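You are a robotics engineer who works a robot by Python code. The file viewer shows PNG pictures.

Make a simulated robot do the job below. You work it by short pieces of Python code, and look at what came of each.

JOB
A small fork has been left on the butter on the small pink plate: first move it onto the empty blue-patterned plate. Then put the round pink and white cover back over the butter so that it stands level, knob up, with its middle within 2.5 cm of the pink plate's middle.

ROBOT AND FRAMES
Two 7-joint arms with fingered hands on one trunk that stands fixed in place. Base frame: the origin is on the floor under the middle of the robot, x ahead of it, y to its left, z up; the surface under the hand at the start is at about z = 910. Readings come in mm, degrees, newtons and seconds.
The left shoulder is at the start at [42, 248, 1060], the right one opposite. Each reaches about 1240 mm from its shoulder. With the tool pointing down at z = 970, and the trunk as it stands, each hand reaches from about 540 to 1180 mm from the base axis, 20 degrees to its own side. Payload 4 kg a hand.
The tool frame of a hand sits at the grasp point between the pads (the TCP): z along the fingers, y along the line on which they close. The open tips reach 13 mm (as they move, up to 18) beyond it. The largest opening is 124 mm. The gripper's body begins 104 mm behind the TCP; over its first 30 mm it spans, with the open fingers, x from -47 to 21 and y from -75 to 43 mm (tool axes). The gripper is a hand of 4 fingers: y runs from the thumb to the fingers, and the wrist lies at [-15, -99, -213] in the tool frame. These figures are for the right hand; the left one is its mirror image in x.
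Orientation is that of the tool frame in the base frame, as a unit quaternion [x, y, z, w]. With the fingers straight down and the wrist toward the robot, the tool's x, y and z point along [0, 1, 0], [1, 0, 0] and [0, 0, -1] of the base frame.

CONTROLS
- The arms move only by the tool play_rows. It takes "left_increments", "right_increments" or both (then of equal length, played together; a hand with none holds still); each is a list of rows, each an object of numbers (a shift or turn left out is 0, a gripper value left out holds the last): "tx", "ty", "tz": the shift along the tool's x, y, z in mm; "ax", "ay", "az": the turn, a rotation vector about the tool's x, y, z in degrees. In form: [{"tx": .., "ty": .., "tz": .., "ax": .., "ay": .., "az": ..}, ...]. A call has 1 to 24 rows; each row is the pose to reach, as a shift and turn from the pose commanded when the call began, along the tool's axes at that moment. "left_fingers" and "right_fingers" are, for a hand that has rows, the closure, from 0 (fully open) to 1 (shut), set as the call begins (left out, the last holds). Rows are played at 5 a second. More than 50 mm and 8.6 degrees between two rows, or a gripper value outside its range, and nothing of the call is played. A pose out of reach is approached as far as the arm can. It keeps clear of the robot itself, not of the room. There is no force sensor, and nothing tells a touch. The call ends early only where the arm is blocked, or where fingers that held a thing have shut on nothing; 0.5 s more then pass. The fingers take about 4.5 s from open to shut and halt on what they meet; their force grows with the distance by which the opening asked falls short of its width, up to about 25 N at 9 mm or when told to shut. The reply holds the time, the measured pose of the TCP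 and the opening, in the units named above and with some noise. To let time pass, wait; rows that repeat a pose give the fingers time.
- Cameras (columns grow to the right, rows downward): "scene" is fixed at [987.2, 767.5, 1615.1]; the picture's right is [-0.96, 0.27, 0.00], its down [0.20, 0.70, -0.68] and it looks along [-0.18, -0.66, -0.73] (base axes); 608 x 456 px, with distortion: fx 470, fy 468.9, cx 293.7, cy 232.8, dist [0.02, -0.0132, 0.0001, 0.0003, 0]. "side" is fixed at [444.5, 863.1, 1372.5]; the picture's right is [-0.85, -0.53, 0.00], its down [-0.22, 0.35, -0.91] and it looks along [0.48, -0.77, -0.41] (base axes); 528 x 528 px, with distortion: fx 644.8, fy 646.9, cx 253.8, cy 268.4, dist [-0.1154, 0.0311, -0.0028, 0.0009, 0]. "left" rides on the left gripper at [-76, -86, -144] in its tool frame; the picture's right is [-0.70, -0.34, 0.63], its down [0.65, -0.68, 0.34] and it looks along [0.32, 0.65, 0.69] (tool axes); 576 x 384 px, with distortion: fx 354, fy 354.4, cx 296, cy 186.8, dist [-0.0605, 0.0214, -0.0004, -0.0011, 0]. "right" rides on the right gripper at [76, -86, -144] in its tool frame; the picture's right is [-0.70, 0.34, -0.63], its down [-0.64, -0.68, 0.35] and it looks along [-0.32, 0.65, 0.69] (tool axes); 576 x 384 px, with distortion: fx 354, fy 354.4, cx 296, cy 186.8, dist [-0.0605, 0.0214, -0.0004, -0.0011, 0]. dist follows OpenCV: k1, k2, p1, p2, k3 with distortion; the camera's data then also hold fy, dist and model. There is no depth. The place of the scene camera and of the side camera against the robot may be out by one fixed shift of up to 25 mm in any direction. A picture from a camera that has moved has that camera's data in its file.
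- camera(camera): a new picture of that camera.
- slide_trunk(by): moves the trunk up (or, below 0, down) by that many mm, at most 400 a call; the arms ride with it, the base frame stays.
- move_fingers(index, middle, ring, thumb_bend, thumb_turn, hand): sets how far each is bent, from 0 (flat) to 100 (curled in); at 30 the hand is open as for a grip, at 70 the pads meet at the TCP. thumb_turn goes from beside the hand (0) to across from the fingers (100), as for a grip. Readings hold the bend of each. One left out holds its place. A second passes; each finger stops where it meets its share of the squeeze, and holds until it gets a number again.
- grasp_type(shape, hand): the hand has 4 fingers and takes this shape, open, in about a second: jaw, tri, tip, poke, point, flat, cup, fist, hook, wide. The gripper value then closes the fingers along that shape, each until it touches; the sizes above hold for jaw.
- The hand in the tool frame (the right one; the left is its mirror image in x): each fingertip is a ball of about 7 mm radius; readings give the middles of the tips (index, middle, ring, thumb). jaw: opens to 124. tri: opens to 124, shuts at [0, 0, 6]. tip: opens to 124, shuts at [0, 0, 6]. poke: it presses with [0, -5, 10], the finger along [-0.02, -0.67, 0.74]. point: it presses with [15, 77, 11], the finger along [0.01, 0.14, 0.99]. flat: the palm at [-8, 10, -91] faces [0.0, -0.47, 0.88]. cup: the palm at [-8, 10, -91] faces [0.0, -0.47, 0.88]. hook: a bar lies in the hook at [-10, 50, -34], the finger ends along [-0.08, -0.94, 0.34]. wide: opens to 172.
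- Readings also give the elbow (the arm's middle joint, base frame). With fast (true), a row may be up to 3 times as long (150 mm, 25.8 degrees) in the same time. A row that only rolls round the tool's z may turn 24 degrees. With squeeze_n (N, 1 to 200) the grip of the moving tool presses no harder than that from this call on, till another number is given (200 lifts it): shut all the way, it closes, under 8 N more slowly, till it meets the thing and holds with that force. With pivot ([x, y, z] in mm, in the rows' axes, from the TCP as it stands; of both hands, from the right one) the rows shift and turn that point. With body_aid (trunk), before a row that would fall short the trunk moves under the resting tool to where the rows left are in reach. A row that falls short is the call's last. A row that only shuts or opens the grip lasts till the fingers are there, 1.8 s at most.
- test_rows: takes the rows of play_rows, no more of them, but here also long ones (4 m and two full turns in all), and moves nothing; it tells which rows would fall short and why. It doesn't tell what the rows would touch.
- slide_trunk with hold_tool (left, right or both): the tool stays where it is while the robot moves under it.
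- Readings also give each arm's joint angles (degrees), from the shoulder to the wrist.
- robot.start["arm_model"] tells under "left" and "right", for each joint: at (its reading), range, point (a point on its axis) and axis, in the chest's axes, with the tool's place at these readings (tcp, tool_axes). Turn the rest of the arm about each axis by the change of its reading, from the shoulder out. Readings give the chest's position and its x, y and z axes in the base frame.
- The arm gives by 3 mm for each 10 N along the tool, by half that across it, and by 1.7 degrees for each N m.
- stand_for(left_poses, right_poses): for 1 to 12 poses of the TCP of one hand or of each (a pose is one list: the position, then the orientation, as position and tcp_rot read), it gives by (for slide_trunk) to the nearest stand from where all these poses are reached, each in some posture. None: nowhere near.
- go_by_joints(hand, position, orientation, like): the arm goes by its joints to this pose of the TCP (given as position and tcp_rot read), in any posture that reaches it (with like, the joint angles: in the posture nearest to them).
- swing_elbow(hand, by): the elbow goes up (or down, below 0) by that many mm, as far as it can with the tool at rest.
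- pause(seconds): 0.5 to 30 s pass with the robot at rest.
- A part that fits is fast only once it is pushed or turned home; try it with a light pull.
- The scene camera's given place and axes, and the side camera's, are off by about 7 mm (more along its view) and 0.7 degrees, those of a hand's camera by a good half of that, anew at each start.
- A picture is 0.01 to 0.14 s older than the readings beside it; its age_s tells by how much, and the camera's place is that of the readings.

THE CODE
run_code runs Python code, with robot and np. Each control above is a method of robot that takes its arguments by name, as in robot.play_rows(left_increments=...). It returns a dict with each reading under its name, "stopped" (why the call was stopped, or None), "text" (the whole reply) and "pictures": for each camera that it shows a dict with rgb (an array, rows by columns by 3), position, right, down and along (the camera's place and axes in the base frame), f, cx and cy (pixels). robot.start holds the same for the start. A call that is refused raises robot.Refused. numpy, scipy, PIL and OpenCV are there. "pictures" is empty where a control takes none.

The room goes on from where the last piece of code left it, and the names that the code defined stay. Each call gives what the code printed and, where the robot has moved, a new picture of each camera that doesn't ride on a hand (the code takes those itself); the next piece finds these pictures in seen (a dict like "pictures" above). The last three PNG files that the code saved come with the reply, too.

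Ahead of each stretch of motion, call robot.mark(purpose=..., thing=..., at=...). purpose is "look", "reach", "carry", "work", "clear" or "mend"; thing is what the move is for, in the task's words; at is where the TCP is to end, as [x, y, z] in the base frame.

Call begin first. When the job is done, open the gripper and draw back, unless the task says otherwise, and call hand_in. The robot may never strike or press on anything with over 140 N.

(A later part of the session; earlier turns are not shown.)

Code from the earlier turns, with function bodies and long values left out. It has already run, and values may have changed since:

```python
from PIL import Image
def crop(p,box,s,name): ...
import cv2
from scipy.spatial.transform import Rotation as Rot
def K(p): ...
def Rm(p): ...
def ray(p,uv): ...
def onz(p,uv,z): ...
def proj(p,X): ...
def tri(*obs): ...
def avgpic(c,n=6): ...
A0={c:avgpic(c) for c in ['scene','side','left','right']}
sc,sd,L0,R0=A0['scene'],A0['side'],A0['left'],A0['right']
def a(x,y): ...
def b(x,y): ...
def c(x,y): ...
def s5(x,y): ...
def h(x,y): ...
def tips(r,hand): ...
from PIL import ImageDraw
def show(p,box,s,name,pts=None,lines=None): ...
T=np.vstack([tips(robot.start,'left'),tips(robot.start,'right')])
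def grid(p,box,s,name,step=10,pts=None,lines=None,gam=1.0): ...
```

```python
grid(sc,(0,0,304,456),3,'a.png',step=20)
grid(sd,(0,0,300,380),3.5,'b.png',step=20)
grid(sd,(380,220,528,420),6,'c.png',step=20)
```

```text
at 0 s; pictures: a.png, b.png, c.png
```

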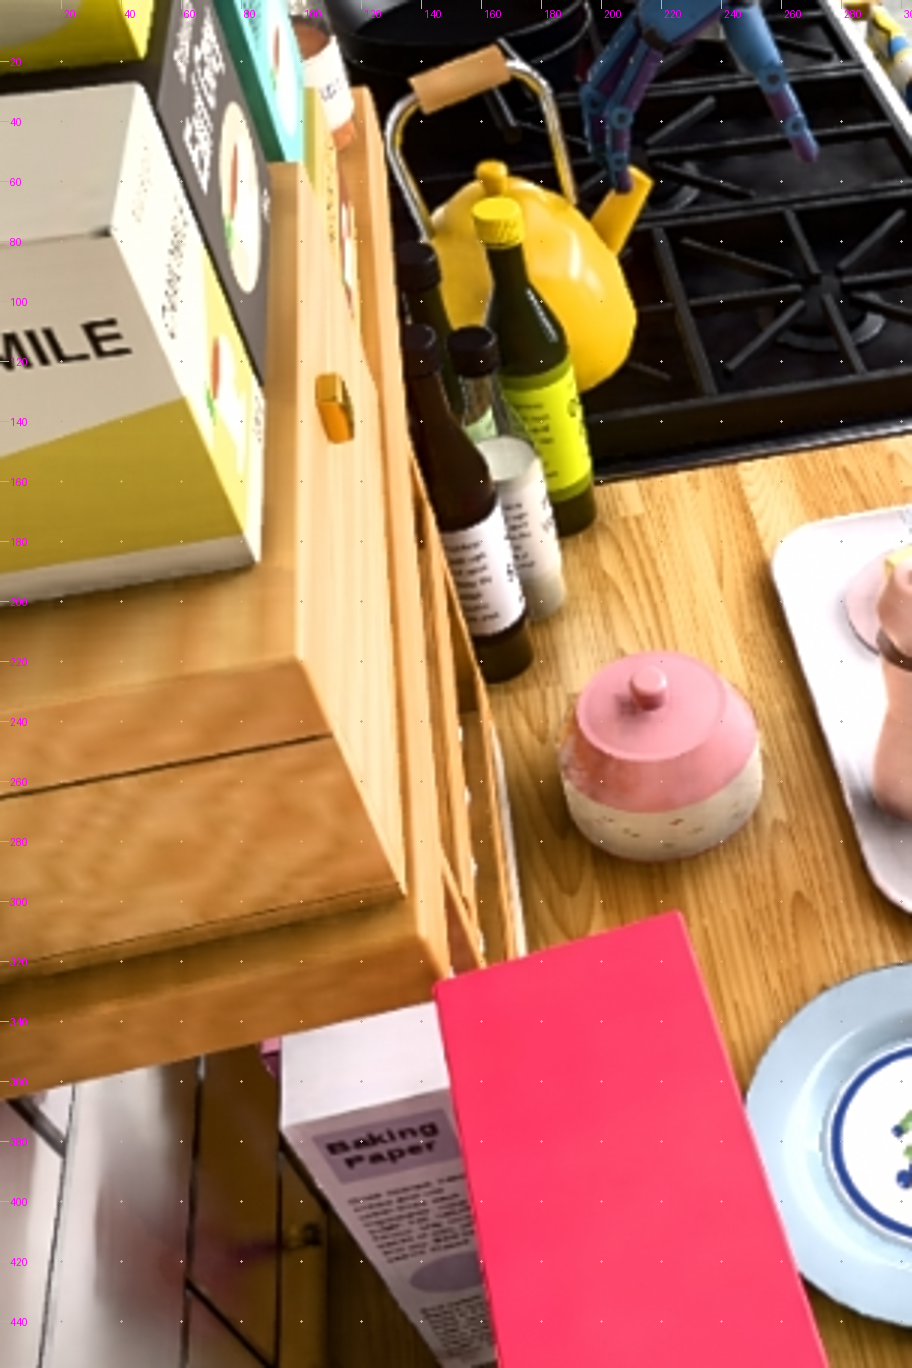

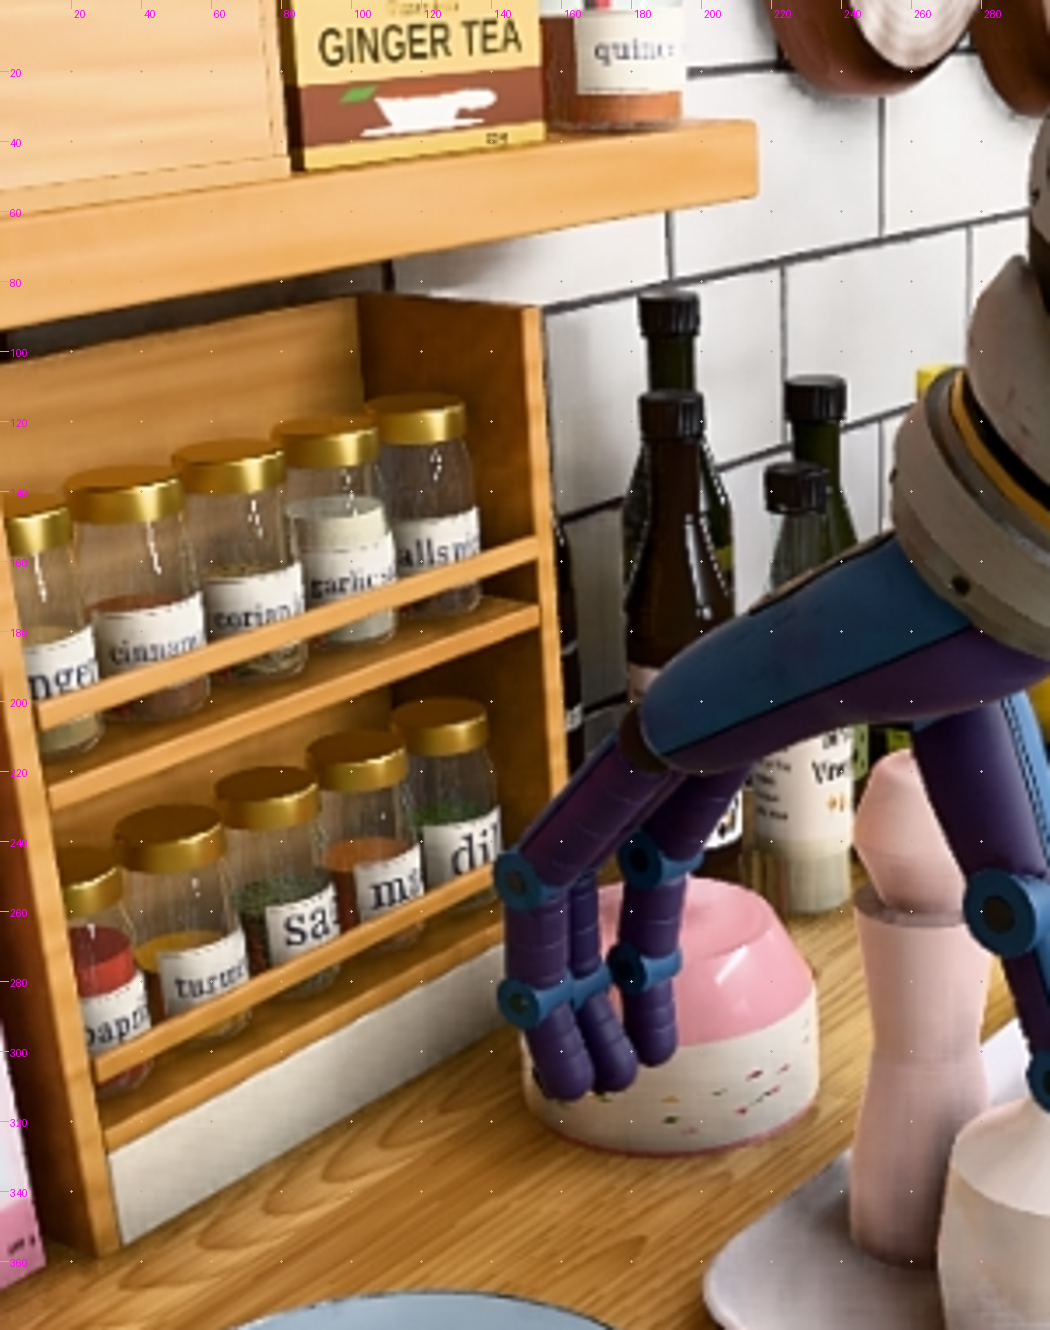

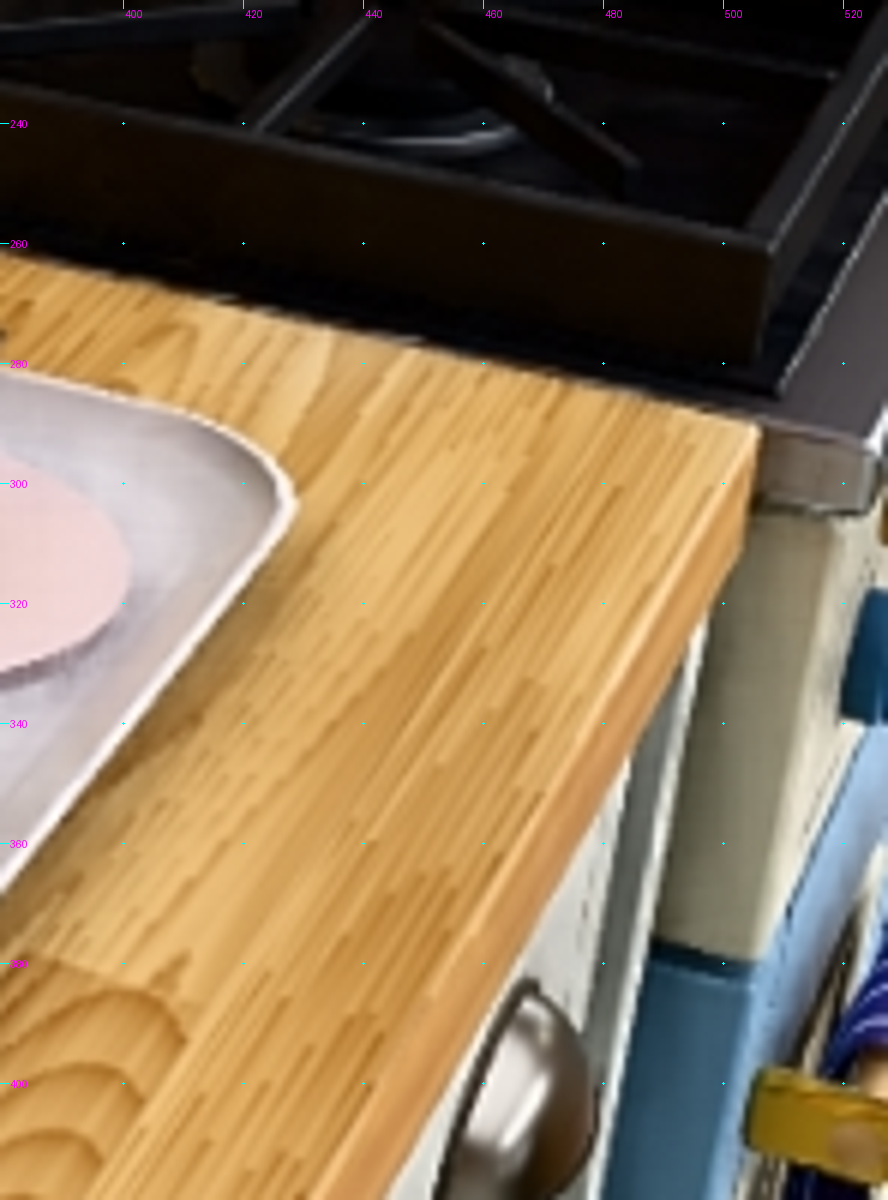

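```python
from scipy.optimize import least_squares
for k in A0: A0[k]['cam']=k
CAMS=['scene','side','left','right']
def corr(p,x):
    q=dict(p); R=Rm(p); U,_,Vt=np.linalg.svd(R); R=U@Vt
    q['position']=p['position']+R.T@x[:3]
    R2=Rot.from_rotvec(np.radians(x[3:6])).as_matrix()@R
    q['right'],q['down'],q['along']=R2; return q
def z(x,y,s,x0=0,y0=0): return (x0+x/s-.5,y0+y/s-.5)
nomR=np.array([[8.2,68.7,5],[-8.8,68.9,4.8],[-25.4,69.6,0],[0,-69,1]]); nomL=nomR*[-1,1,1]
TL=np.array(robot.start['left_position'])+Rot.from_quat(robot.start['left_tcp_rot']).apply(nomL)
TR=np.array(robot.start['right_position'])+Rot.from_quat(robot.start['right_tcp_rot']).apply(nomR)
known=[(sc,TR[3],(268.3,49.8),1.),(sc,TR[0],(206.7,60.7),1.),(sc,TL[3],(476.6,271.5),1.5),(sc,TL[2],(391.3,307.8),1.5),(sc,TL[1],(386,299.5),2),
(sd,TL[0],z(558,293,3,0,200),2),(sd,TL[1],z(523,314,3,0,200),2),(sd,TL[2],z(484,322,3,0,200),2),(sd,TL[3],z(952,418,3,0,200),2),
(L0,TL[0],z(447,445,5,200,80),3),(L0,TL[1],z(353,533,5,200,80),3),(L0,TL[2],z(240,600,5,200,80),3),
(R0,TR[0],(305.3,162.8),3),(R0,TR[1],(323.5,179.5),3),(R0,TR[2],(345.5,192.3),3)]
feats={'g1':[(sc,z(467,1137,3,170)),(sd,z(368,713,3,0,200)),(L0,z(770,584,5,200,80))],
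'b1':[(sc,z(394,1179,3,170)),(sd,z(257,690,3,0,200)),(L0,z(657,495,5,200,80))],
'b2':[(sc,z(388,1131,3,170)),(sd,z(315,657,3,0,200)),(L0,z(740,435,5,200,80))],
'g2':[(sc,z(449,1119,3,170)),(sd,z(378,689,3,0,200)),(L0,z(798,532,5,200,80))],
'jar':[(sd,a(338,258)),(sc,c(930,470))],
'bf':[(sd,a(598,355)),(sc,c(585,285))],
'corner':[(sd,(505.5,290.3)),(sc,z(556,409,3,170))],
'grate':[(sd,(507.5,261)),(sc,z(530,350,3,170))],
'cap1':[(sd,z(671,399,3.5)),(sc,z(419,335,3))],
'cap2':[(sd,z(795,470,3.5)),(sc,z(472,337,3))],
'shelf':[(sd,z(755,122,3.5)),(sc,z(371,86,3))],
'rack':[(sd,z(118,1250,3.5)),(L0,h(648,135))],
}
zfix={'corner':(910,2),'rack':(910,3)}
def BA():
    names=list(feats); X0=np.concatenate([np.zeros(24)]+[tri(*feats[n])[0] for n in names])
    def res(v):
        cx={k:v[6*i:6*i+6] for i,k in enumerate(CAMS)}; r=[]
        for k in CAMS:
            s=np.array([12,12,14,.5,.5,.5]) if k in('scene','side') else np.array([2.5,2.5,3,.3,.3,.3])
            r+=list(cx[k]/s)
        for p,X,uv,s in known: r+=list((proj(corr(p,cx[p['cam']]),X)[0]-uv)/s)
        for i,n in enumerate(names):
            X=v[24+3*i:27+3*i]
            for p,uv in feats[n]: r+=list((proj(corr(p,cx[p['cam']]),X)[0]-uv)/.7)
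            if n in zfix: r.append((X[2]-zfix[n][0])/zfix[n][1])
        return np.array(r)
    s=least_squares(res,X0,loss='soft_l1'); v=s.x
    global CX,FX
    CX={k:v[6*i:6*i+6] for i,k in enumerate(CAMS)}; FX={n:v[24+3*i:27+3*i] for i,n in enumerate(names)}
    for k in CX: print(k,CX[k].round(2))
    for n in FX: print(n,FX[n].round(1))
    print(res(v)[24:].round(1))
np.set_printoptions(suppress=True,linewidth=160)
BA()
def C(p): return corr(p,CX[p['cam']])
```

```text
scene [-9.2  -0.84  4.63  0.35 -0.07  0.33]
side [ 2.75  3.52 20.22 -0.15 -0.39 -0.25]
left [-1.3   2.05  1.6   0.33  0.07 -0.18]
right [-1.42  5.72  0.1   0.15  0.07 -0.01]
g1 [857.  455.2 917.9]
b1 [899.7 467.4 917.8]
b2 [895.6 441.6 918.1]
g2 [863.  443.1 917.9]
jar [ 738.3  170.3 1029.1]
bf [746.5  26.9 951.3]
corner [ 584.4 -144.1  910.2]
grate [ 595.2 -186.3  943.2]
cap1 [1061.5   37.  1171.6]
cap2 [1036.5  -22.8 1130.4]
shelf [1056.2  -23.9 1285. ]
rack [1075.7  388.4  911. ]
[ 0.1  0.   0.3  0.4  0.3 -0.3  0.  -0.1  0.1 -0.1 -0.3  0.2 -0.3  0.3 -0.1  0.1 -0.2 -0.7 -0.1  0.1  0.  -0.   0.1 -0.1 -0.2  0.1 -0.1  0.3 -0.   0.4 -0.3
 -0.   0.2  0.  -0.1  0.1 -0.   0.2  0.4  0.1 -0.3 -0.3  0.   0.1  0.  -0.1  0.   0.  -0.2 -0.2  0.2  0.1 -0.2  0.1 -0.1  0.1  0.1 -0.2 -0.4  0.5  0.2 -1.2
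  0.1 -0.1 -0.2  0.3  0.1  0.  -0.  -0.   0.   0.5 -0.7 -0.2  1.2  0.  -0.1 -0.   0.1 -0.2  0.3  0.1 -0.3 -0.3 -0.3  0.5  0.3  0.3]
at 0 s; pictures: none, as the robot has not moved
```

```python
S,D,Lc,Rc=C(sc),C(sd),C(L0),C(R0)
print('fork tip',tri((D,a(603,272)),(S,c(472,175))))
print('butter near -x',tri((D,a(580,525)),(S,c(790,490))))
print('mill top',tri((D,b(530,90)),(S,c(512,400))))
for n,uv in [('b+x',c(362,378)),('bfar',c(585,285)),('bnear',c(790,490)),('hend',c(705,688)),('neck',c(540,320)),('tip',c(472,175))]: print(n,onz(S,uv,952).round(1))
for n,uv in [('b+x',a(325,398)),('bfar',a(598,355)),('bnear',a(580,525)),('h',a(378,488)),('neck',a(515,355)),('tip',a(603,272))]: print(n,onz(D,uv,952).round(1))
def circ(cx,cy,zz,r,n=72):
    t=np.linspace(0,2*np.pi,n); return np.c_[cx+r*np.cos(t),cy+r*np.sin(t),np.full(n,zz)]
def fitcirc(obs,x0,zfix=None):
    def res(v):
        r=[np.linalg.norm(onz(p,uv,v[2])[:2]-v[:2])-v[3] for p,uv in obs]
        if zfix is not None: r.append((v[2]-zfix)*10)
        return r
    s=least_squares(res,x0); return s.x.round(1),np.abs(s.fun).max().round(1)
print('pink',fitcirc([(D,a(*u)) for u in [(620,435),(720,478),(790,530),(816,600),(780,675),(690,720),(580,745),(480,752)]]+[(S,c(*u)) for u in [(360,355),(270,410),(210,490),(205,570),(240,670),(320,740),(680,812),(740,795)]],[760,60,920,60]))
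print('cover base',fitcirc([(D,b(*u)) for u in [(100,525),(160,550),(250,561),(330,550),(400,512)]]+[(S,s5(*u)) for u in [(130,700),(190,733),(250,739),(320,724),(380,684)]],[970,160,910,60],910))
print('cover top',fitcirc([(D,b(*u)) for u in [(280,243),(330,255),(362,285),(340,315),(280,333)]]+[(S,s5(*u)) for u in [(110,490),(140,425),(240,387),(320,405),(358,470),(320,540),(230,568),(150,545)]],[970,160,985,40]))
for zz in (990,1000,1010): print('knob',onz(S,s5(231,432),zz))
print('blue',fitcirc([(S,z(*u,3,170)) for u in [(425,961),(560,1015),(619,1150),(560,1280),(430,1329),(310,1287),(270,1035)]]+[(D,z(*u,3,0,200)) for u in [(360,505),(520,540),(606,650),(500,793),(350,847),(150,565)]]+[(Lc,z(*u,5,200,80)) for u in [(860,101),(1148,400),(1000,760),(690,924),(392,600),(590,208)]],[878,450,930,100]))
# cake box
for zz in (1150,1200,1250): print('cake',onz(S,(226,303.5),zz),onz(S,(145,327),zz),onz(S,(275,455),zz))
print(onz(Lc,h(450,470),910),onz(Lc,h(540,250),910),onz(Lc,h(585,205),910))
for zz in (1020,1030,1040): print('sugar',onz(S,s5(918,450),zz))
grid(L0,(0,0,300,260),4,'a.png',step=20)
```

```text
fork tip (array([758.49576516,  -4.87331818, 952.55382009]), [0.9, 0.9])
butter near -x (array([726.69646241,  84.50366829, 946.74382306]), [1.0, 1.0])
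mill top (array([ 822.51729397,  222.75569821, 1107.64335581]), [0.1, 0.1])
b+x [793.   44.1 952. ]
bfar [747.9  30.3 952. ]
bnear [729.6  91.2 952. ]
hend [758.5 133.7 952. ]
neck [758.4  37.4 952. ]
tip [758.9  -4.3 952. ]
b+x [781.8  69.6 952. ]
bfar [746.1  27.1 952. ]
bnear [723.3  92.3 952. ]
h [758.9  97.4 952. ]
neck [759.2  35.  952. ]
tip [759.   -7.8 952. ]
pink (array([758.4,  66.4, 922.8,  67.1]), np.float64(2.1))
cover base (array([976.1, 169.6, 910.1,  62. ]), np.float64(3.6))
cover top (array([974.2, 175.3, 991.1,  44.5]), np.float64(1.7))
knob [973.00173728 153.66095621 990.        ]
knob [ 973.3561284   163.42693065 1000.        ]
knob [ 973.71051952  173.19290509 1010.        ]
blue (array([878.3, 450.5, 930.6,  99.5]), np.float64(2.1))
cake [ 986.60950495  438.34523749 1150.        ] [1079.80408492  445.80166842 1150.        ] [ 971.17913103  616.93131034 1150.        ]
cake [ 987.52297837  473.28489163 1200.        ] [1070.63808904  479.93487151 1200.        ] [ 973.76147811  632.55596958 1200.        ]
cake [ 988.43645178  508.22454577 1250.        ] [1061.47209317  514.0680746  1250.        ] [ 976.34382519  648.18062882 1250.        ]
[965.20493534 662.991724   910.        ] [1075.76176858  511.09193416  910.        ] [1074.06229379  459.52874133  910.        ]
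sugar [ 746.33822636  253.16124548 1020.        ]
sugar [ 750.53740986  261.74196786 1030.        ]
sugar [ 754.73659335  270.32269024 1040.        ]
at 0 s; pictures: a.png
```

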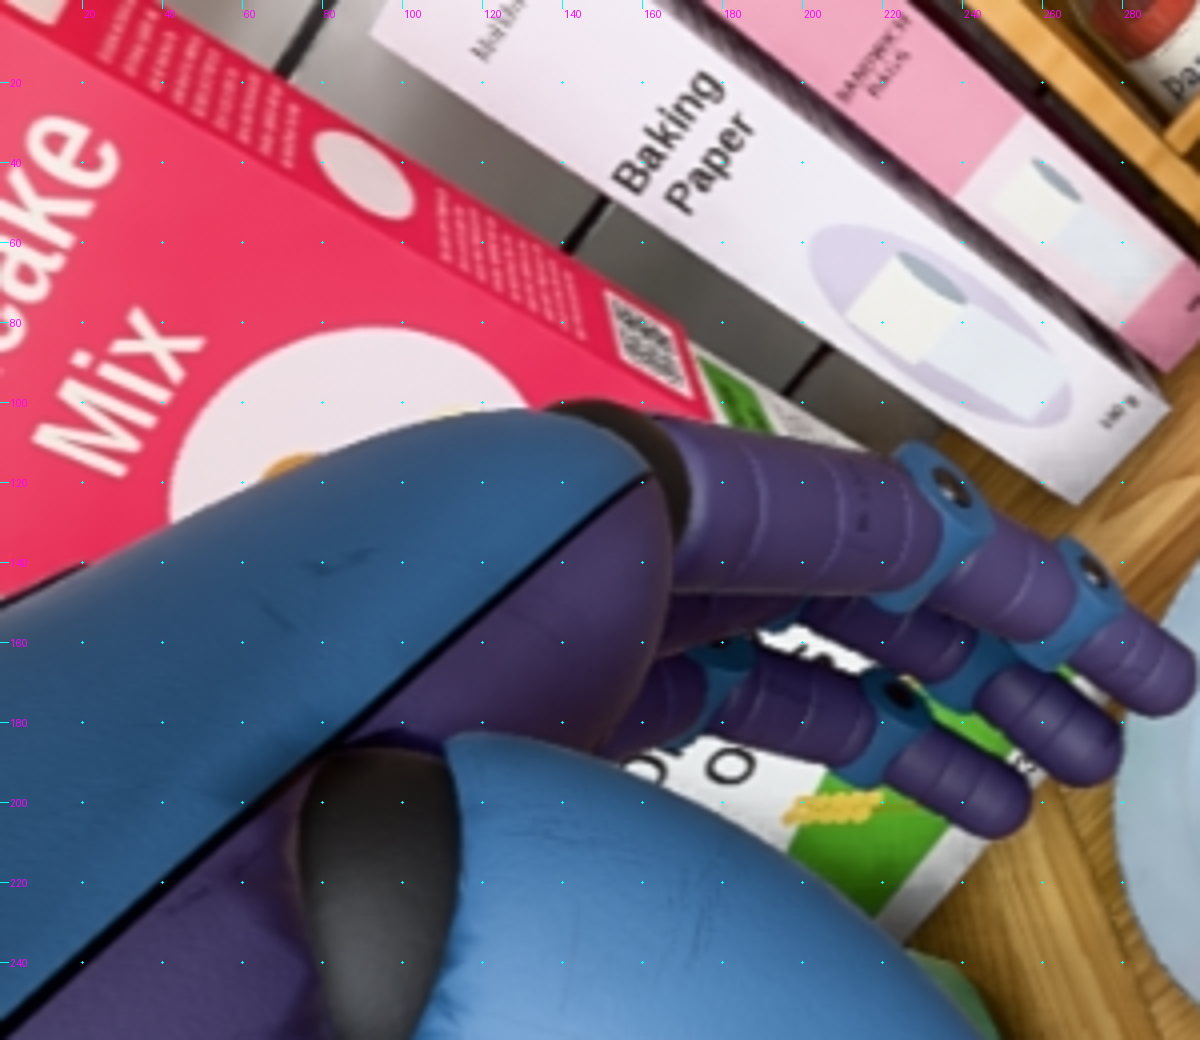

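```python
from scipy.interpolate import CubicSpline, PchipInterpolator
from scipy.spatial.transform import Slerp
def state(hand='left',n=8):
    rs=[robot.camera(camera=hand) for _ in range(n)]
    if hand+'_position' not in rs[0]: return rs[0].keys()
    return dict(p=np.mean([r[hand+'_position'] for r in rs],0),sp=np.std([r[hand+'_position'] for r in rs],0),R=Rot.from_quat([r[hand+'_tcp_rot'] for r in rs]).mean(),tips=np.mean([r[hand+'_fingertips'] for r in rs],0),w=np.mean([r[hand+'_gripper_width'] for r in rs]),bend=np.mean([r[hand+'_bend'] for r in rs],0))
st=state(); print(st)
RD=Rot.from_matrix(np.array([[0,1,0],[1,0,0],[0,0,-1.]]))
def Ryaw(d): return Rot.from_euler('z',d,degrees=True)*RD
cmd={'p':np.array(robot.start['left_position'],float),'R':Rot.from_quat(robot.start['left_tcp_rot'])}
if isinstance(st,dict): cmd={'p':st['p'].copy(),'R':st['R']}
def plan(wps,R1,n):
    W=np.vstack([cmd['p']]+[np.array(w,float) for w in wps])
    s=np.r_[0,np.cumsum(np.linalg.norm(np.diff(W,axis=0),axis=1))]; s/=s[-1]
    f=PchipInterpolator(s,W); t=np.arange(1,n+1)/n; e=.25*t+.75*(1-np.cos(np.pi*t))/2
    sl=Slerp([0,1],Rot.concatenate([cmd['R'],R1]))
    return [(f(x),sl(min(x,1))) for x in e]
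def rows(ps):
    out=[]
    for p,R in ps:
        t=cmd['R'].inv().apply(p-cmd['p']); v=np.degrees((cmd['R'].inv()*R).as_rotvec())
        out.append(dict(zip(['tx','ty','tz','ax','ay','az'],[float(x) for x in np.r_[t,v]])))
    return out
def play(ps,**kw):
    r=robot.play_rows(left_increments=rows(ps),**kw)
    if r['stopped'] is None: cmd['p'],cmd['R']=np.array(ps[-1][0]),ps[-1][1]
    else: cmd['p'],cmd['R']=np.array(r['left_position']),Rot.from_quat(r['left_tcp_rot'])
    print(r['text']); return r
ps=plan([(706,300,1103),(712,200,1095),(745,130,1075),(757,116,1045)],RD,14)
print(np.array([p for p,_ in ps]).round())
print(robot.test_rows(left_increments=rows(ps+[(np.array([758,120,957]),RD),(np.array([740,120,1100]),RD),(np.array([740,350,1100]),RD),(np.array([878,500,930]),RD),(np.array([900,400,1150]),RD),(np.array([974,174,1100]),RD),(np.array([974,174,1005]),RD),(np.array([758,66,1070]),RD)]))['text'])
```

```text
dict_keys(['stopped', 'text', 'taken', 'pictures'])
[[ 710.  431. 1101.]
 [ 709.  414. 1102.]
 [ 708.  392. 1102.]
 [ 707.  365. 1103.]
 [ 706.  333. 1103.]
 [ 706.  298. 1103.]
 [ 707.  262. 1102.]
 [ 709.  226. 1098.]
 [ 713.  193. 1094.]
 [ 726.  161. 1088.]
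 [ 739.  138. 1080.]
 [ 748.  125. 1070.]
 [ 754.  119. 1055.]
 [ 757.  116. 1045.]]
left hand would fall short: row 20, 21, 22 (row 20: joint 1, 2 at its end (1 is at the shoulder); short by 53.0 mm and 0.0 degrees; another posture of the arm reaches the last pose; with body_aid the robot looks for a place from which the rows are in reach)
left fingertips at the last pose, as now bent (base frame): [[825.0, 57.0, 1066.0], [825.0, 74.0, 1066.0], [826.0, 91.0, 1072.0], [687.0, 65.0, 1070.0]]
at 0 s; pictures: scene, side
```

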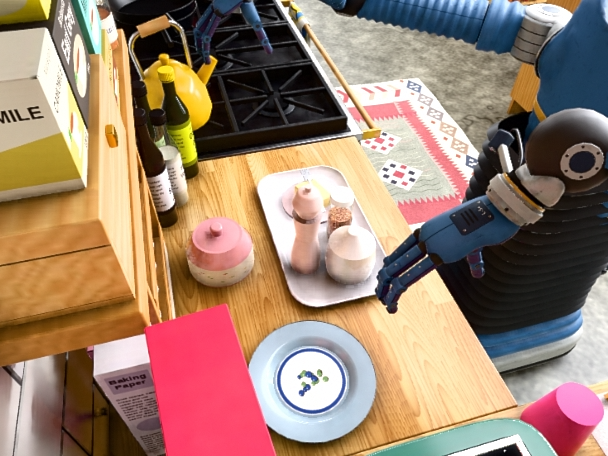

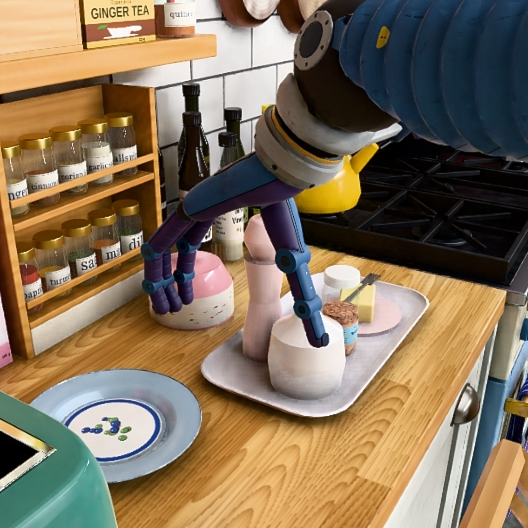

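```python
robot.mark(purpose='reach',thing='small fork',at=[758,120,957])
r=play(ps,left_fingers=0.68)
def pics(cs,n=6):
    o={}
    for k in cs:
        o[k]=avgpic(k,n); o[k]['cam']=k
    return o
A1=pics(['left','scene','side']); r1=r
grid(A1['left'],(0,0,576,384),2,'a.png',step=50)
```

```text
time_s: 4.2
left_position: [756.7, 114.7, 1046.5]
left_tcp_rot: [0.707, 0.707, -0.001, -0.001]
left_gripper_width: 40.4
left_shape: jaw
left_bend: [57.0, 57.0, 57.0, 57.0, 100.0]
left_fingertips: [[-8.2, 27.7, 4.9], [8.5, 27.4, 4.8], [24.9, 26.9, -1.3], [0.2, -28.2, 6.5]]
left_joint angles: [-40.2, 144.1, 61.2, 107.2, 84.7, -63.6, 71.8]
left_elbow: [386.7, 526.7, 1338.3]
right_position: [850.7, -221.6, 1123.8]
right_tcp_rot: [0.707, 0.707, 0.0, -0.001]
right_gripper_width: 124.0
right_shape: jaw
right_bend: [30.0, 30.0, 30.0, 30.0, 98.0]
right_fingertips: [[7.9, 68.6, 5.2], [-9.1, 69.2, 5.1], [-25.9, 68.8, -0.7], [-0.2, -68.7, 0.2]]
right_joint angles: [101.3, 38.3, -60.9, 90.4, -116.7, 95.5, -136.1]
right_elbow: [465.7, -545.1, 1097.5]
left joints allow a turn about the tool's z of: [120.0, -30.0]
trunk travel left (down, up): [-224.0, 254.0]
chest position: [8.1, -0.6, 1065.4]
chest axes: [[0.9872, 0.0001, -0.1593], [0.0, 1.0, 0.0004], [0.1593, -0.0004, 0.9872]]
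at 4 s; pictures: scene, side, a.png
```

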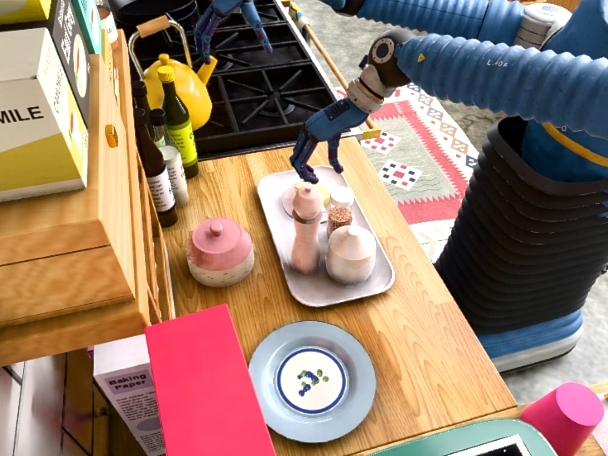

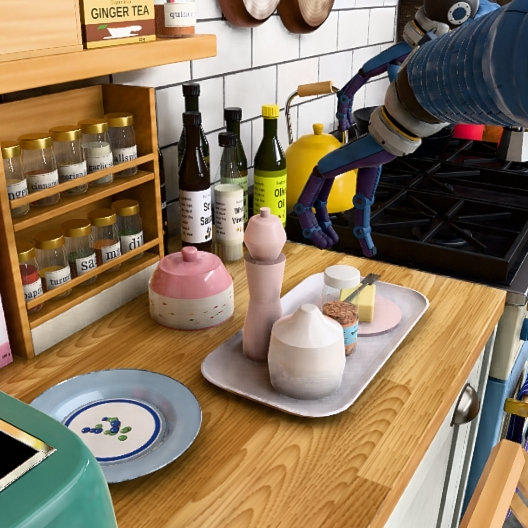

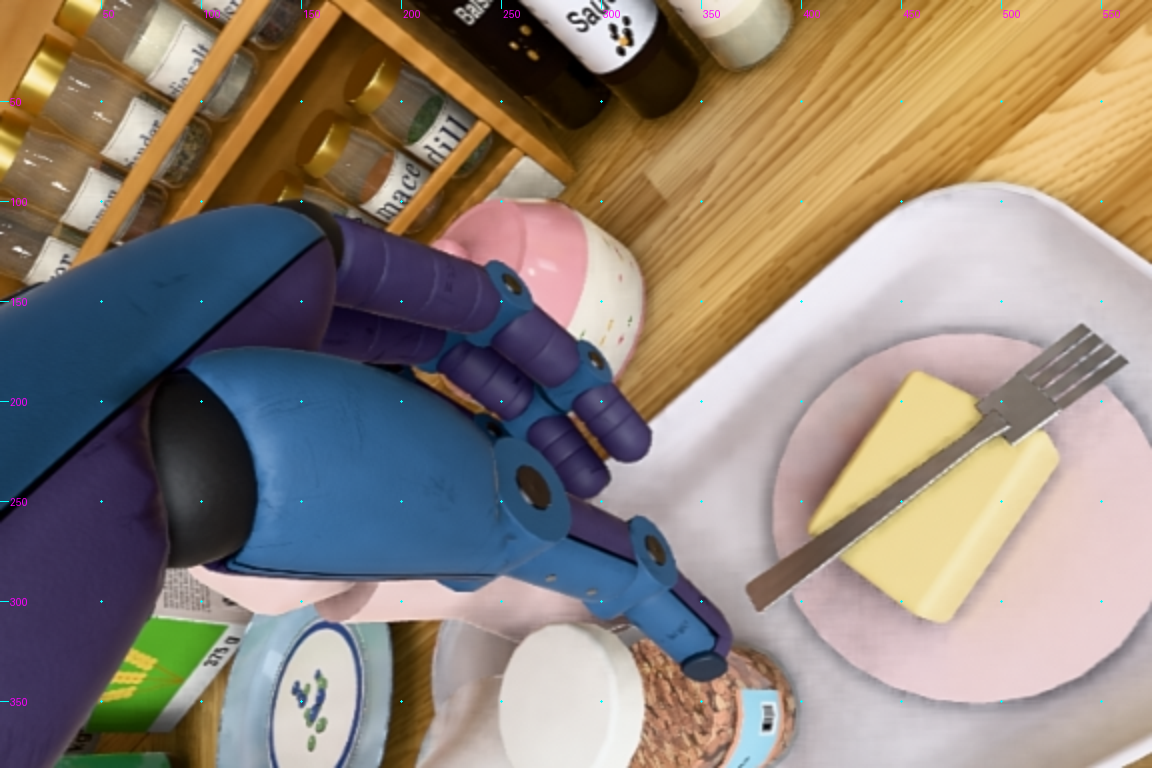

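```python
L1,sc1,sd1=A1['left'],A1['scene'],A1['side']
T1=tips(r1,'left')
grid(C(L1),(360,150,576,320),6,'a.png',step=10)
grid(C(sd1),(280,200,410,340),8,'b.png',step=10,pts=T1,gam=.7)
grid(C(L1),(100,170,400,384),4,'c.png',step=10,pts=np.vstack([T1,[FX[k] for k in ['g1','g2','b1','b2','jar']]]),gam=.8)
```

```text
at 4 s; pictures: a.png, b.png, c.png
```

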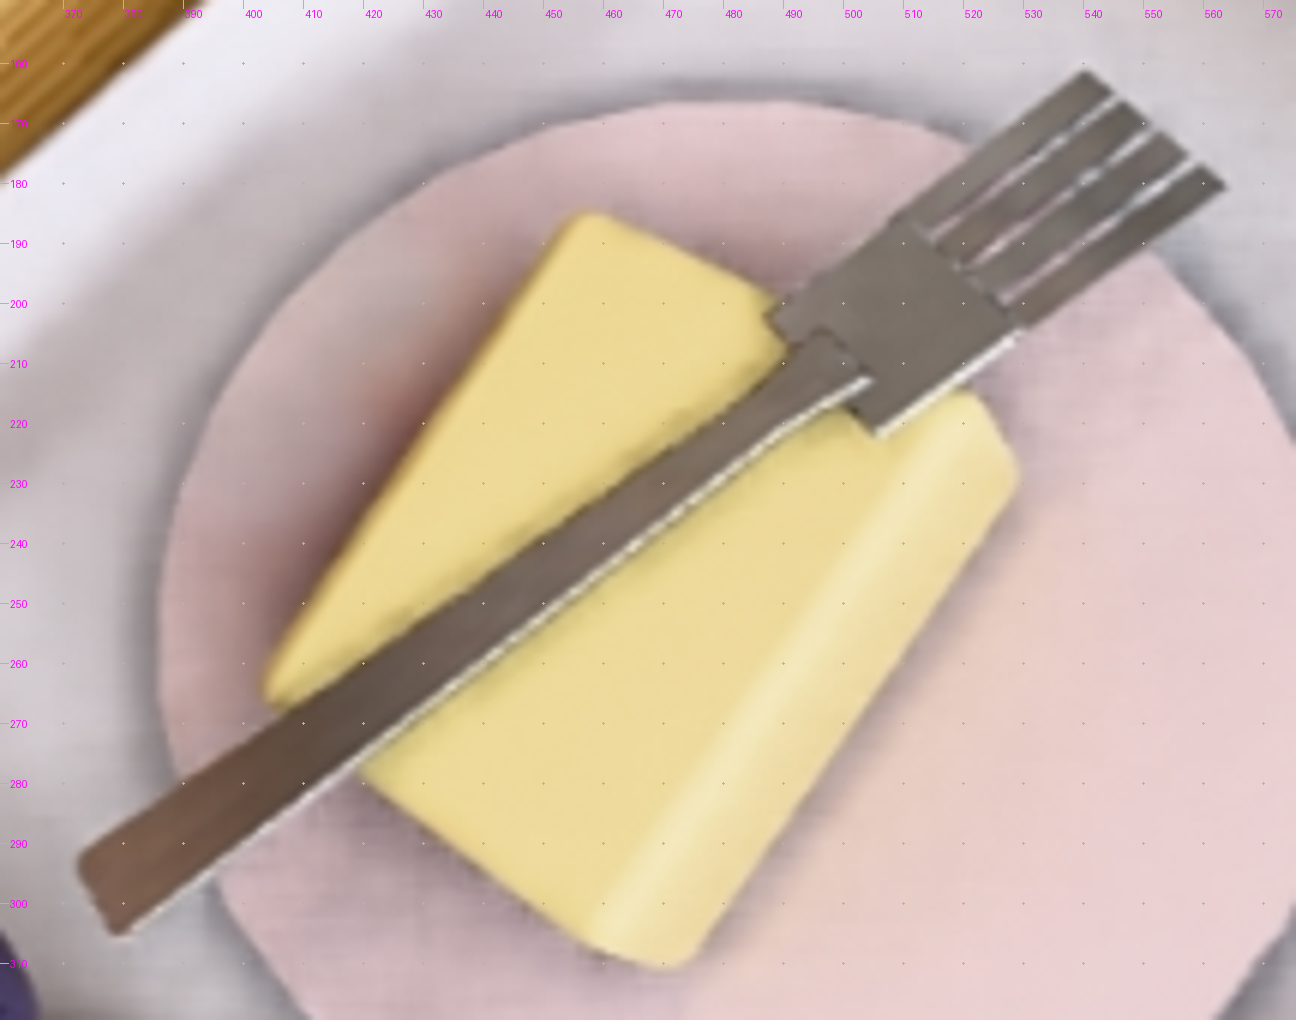

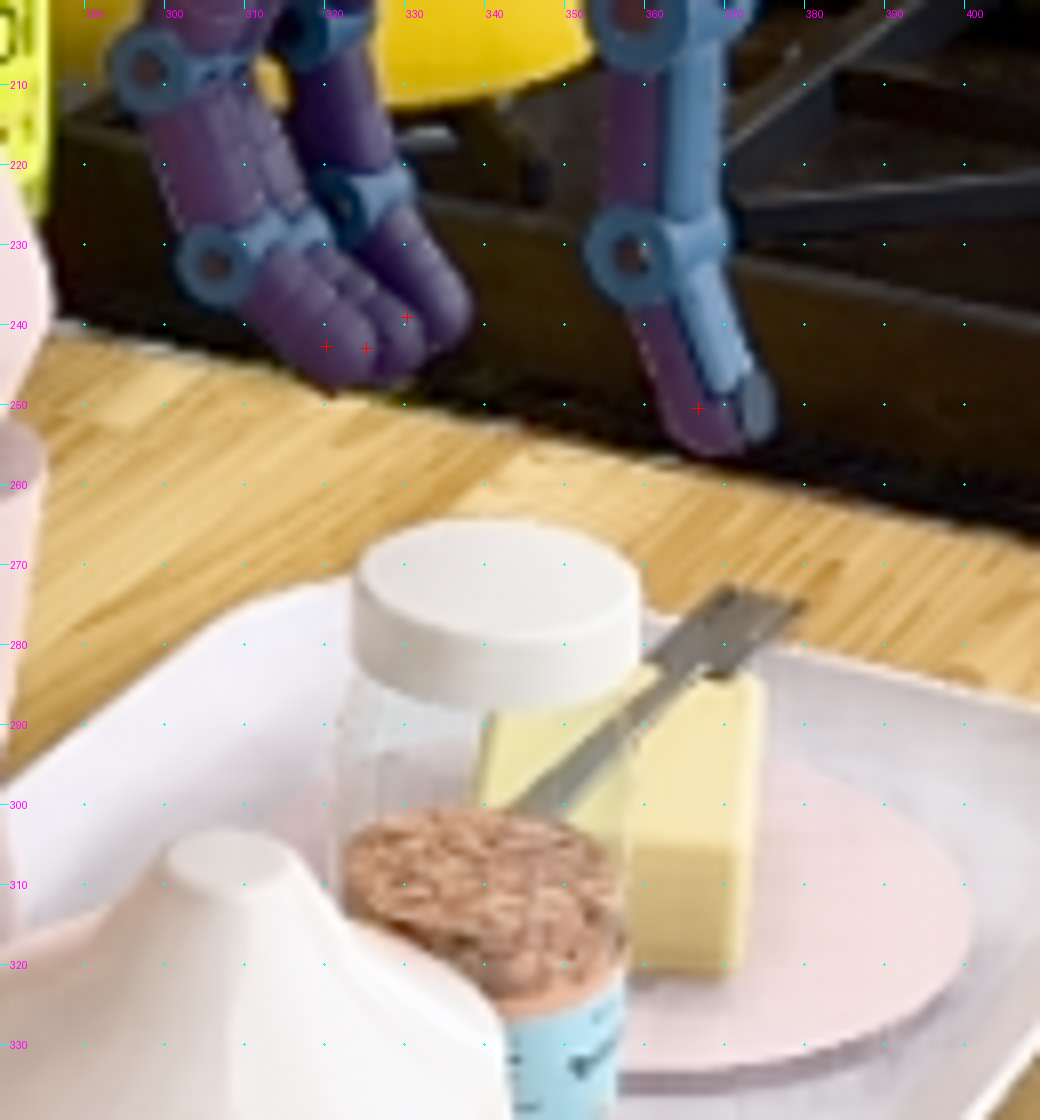

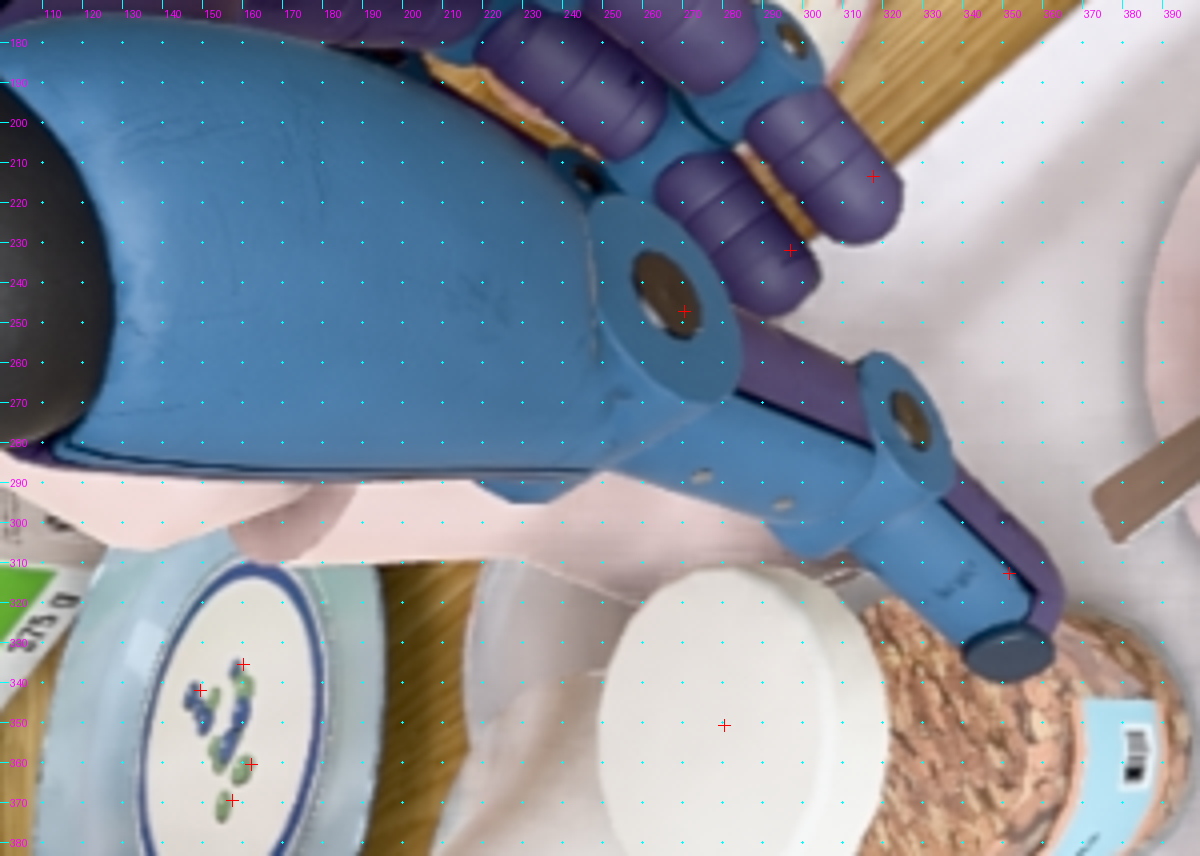

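```python
grid(C(sd1),(140,235,245,335),10,'a.png',step=10)
grid(C(sc1),(175,205,265,295),11,'b.png',step=10)
grid(C(sc1),(280,140,360,200),13,'c.png',step=10,pts=T1,gam=.8)
```

```text
at 4 s; pictures: a.png, b.png, c.png
```

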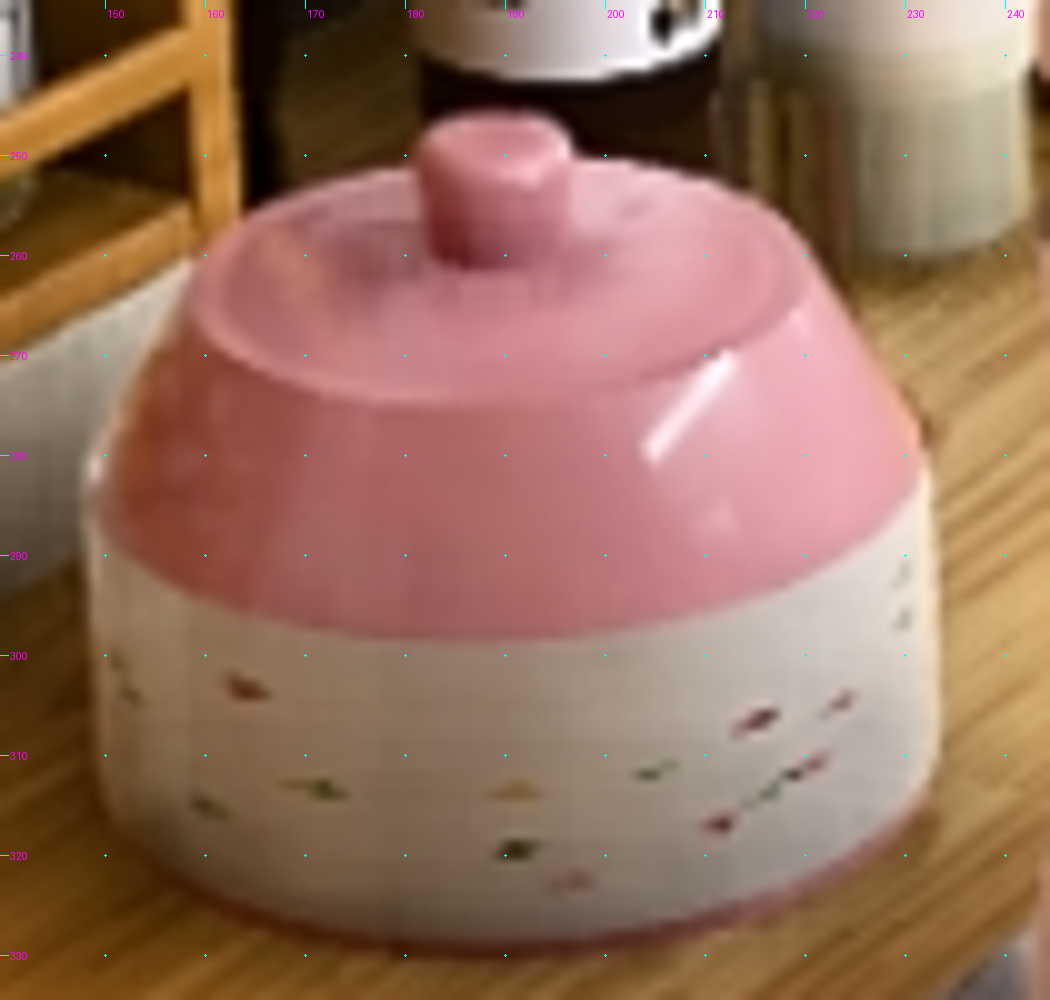

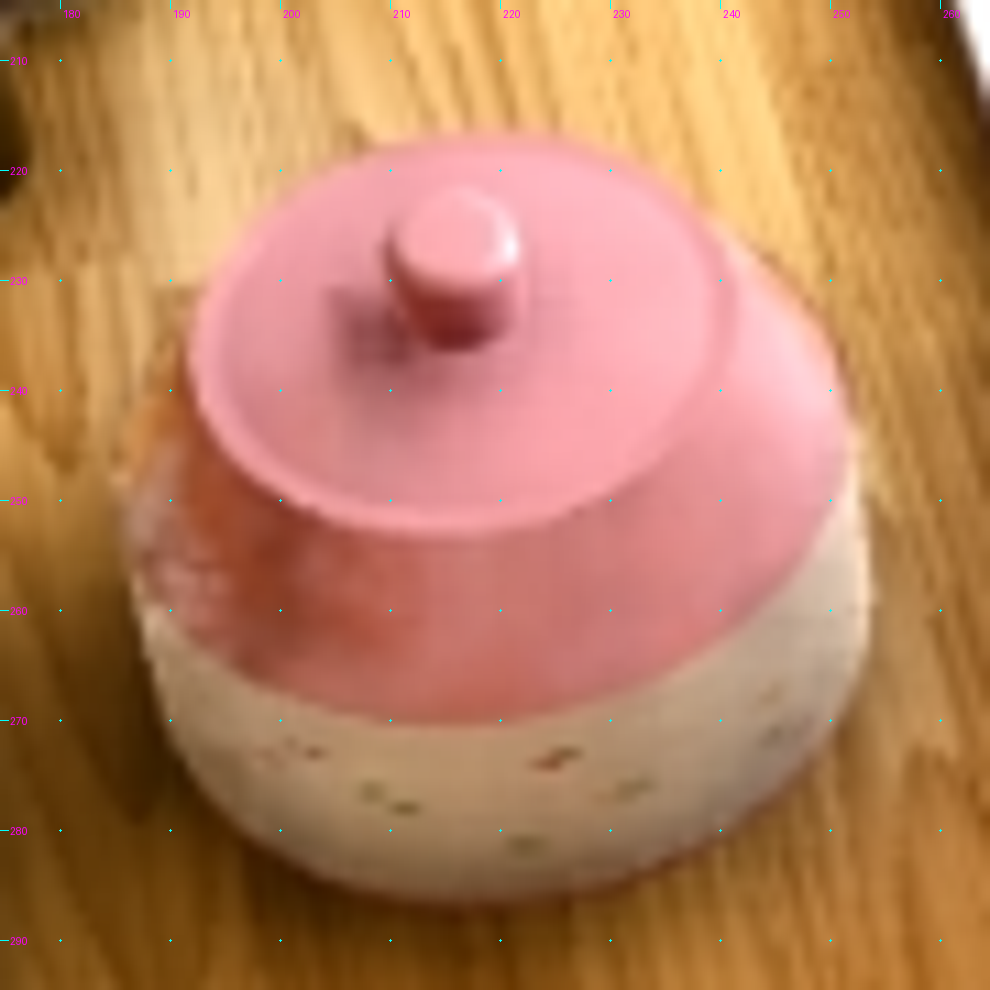

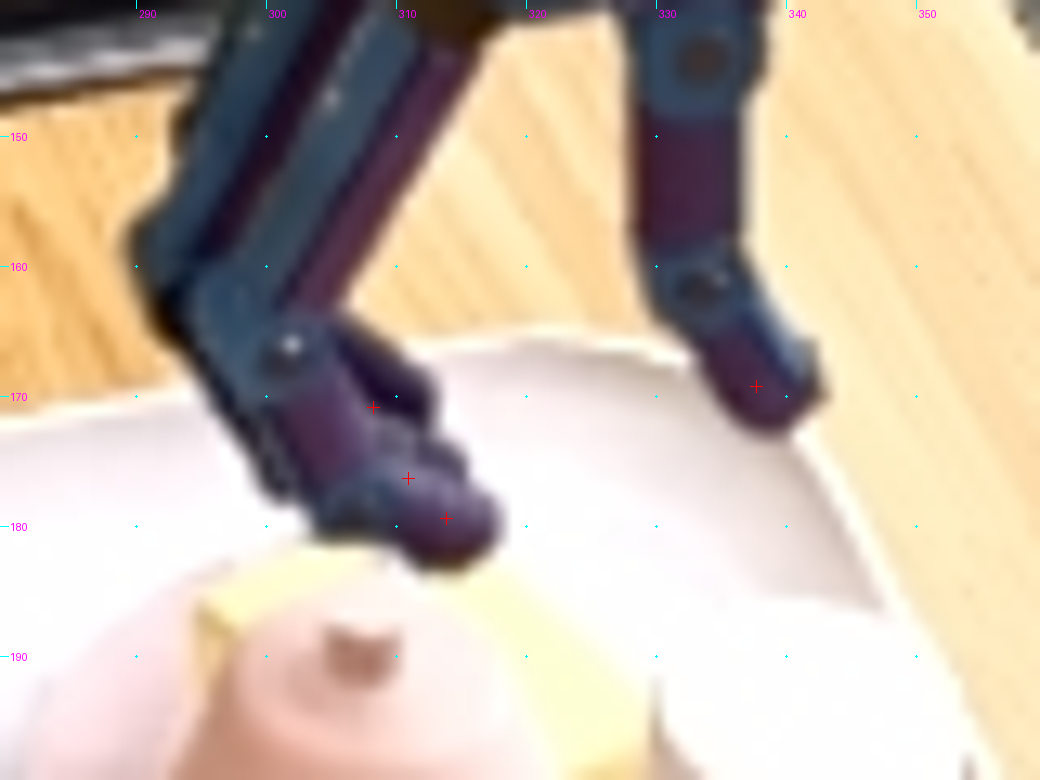

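```python
for p,r_ in [(L0,robot.start),(L1,r1)]:
    R=Rot.from_quat(r_['left_tcp_rot'])
    print(p['position'],R.inv().apply(p['position']-r_['left_position']),R.inv().apply(Rm(p)).round(4).tolist())
for i in range(4):
    q=robot.camera(camera='left'); print(q['pictures']['left']['position'],q['pictures']['left']['along'],q['text'][:200])
R=Rot.from_quat(robot.start['right_tcp_rot']);print(R.inv().apply(R0['position']-robot.start['right_position']),R.inv().apply(Rm(R0)).round(4).tolist())
t=robot.test_rows(left_increments=[{'tx':0}]); print(t['text'],t.keys())
```

```text
[ 626.4  362.3 1244.8] [ -78.20379754  -84.80379754 -143.96972589] [[-0.6959, -0.3379, 0.6338], [0.6454, -0.6814, 0.3454], [0.3151, 0.6493, 0.6922]]
[ 671.7   39.8 1191.9] [ -74.9         -85.41097449 -145.15896609] [[-0.6956, -0.3377, 0.6341], [0.6459, -0.6802, 0.3463], [0.3143, 0.6506, 0.6915]]
[ 671.7   39.8 1191.9] [ 0.6486  0.3143 -0.6933] taken
[ 671.7   39.8 1191.9] [ 0.6486  0.3143 -0.6933] taken
[ 671.7   39.8 1191.9] [ 0.6486  0.3143 -0.6933] taken
[ 671.7   39.8 1191.9] [ 0.6486  0.3143 -0.6933] taken
[  75.9         -84.00730259 -143.86293168] [[-0.6957, 0.3354, -0.6352], [-0.645, -0.6809, 0.347], [-0.3161, 0.6512, 0.6901]]
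every row is in reach
left fingertips at the last pose, as now bent (base frame): [[782.0, 107.0, 1042.0], [782.0, 124.0, 1042.0], [782.0, 140.0, 1047.0], [727.0, 115.0, 1039.0]] dict_keys(['stopped', 'text', 'every row is in reach', 'left fingertips at the last pose, as now bent (base frame)', 'pictures'])
at 4 s; pictures: scene, side
```

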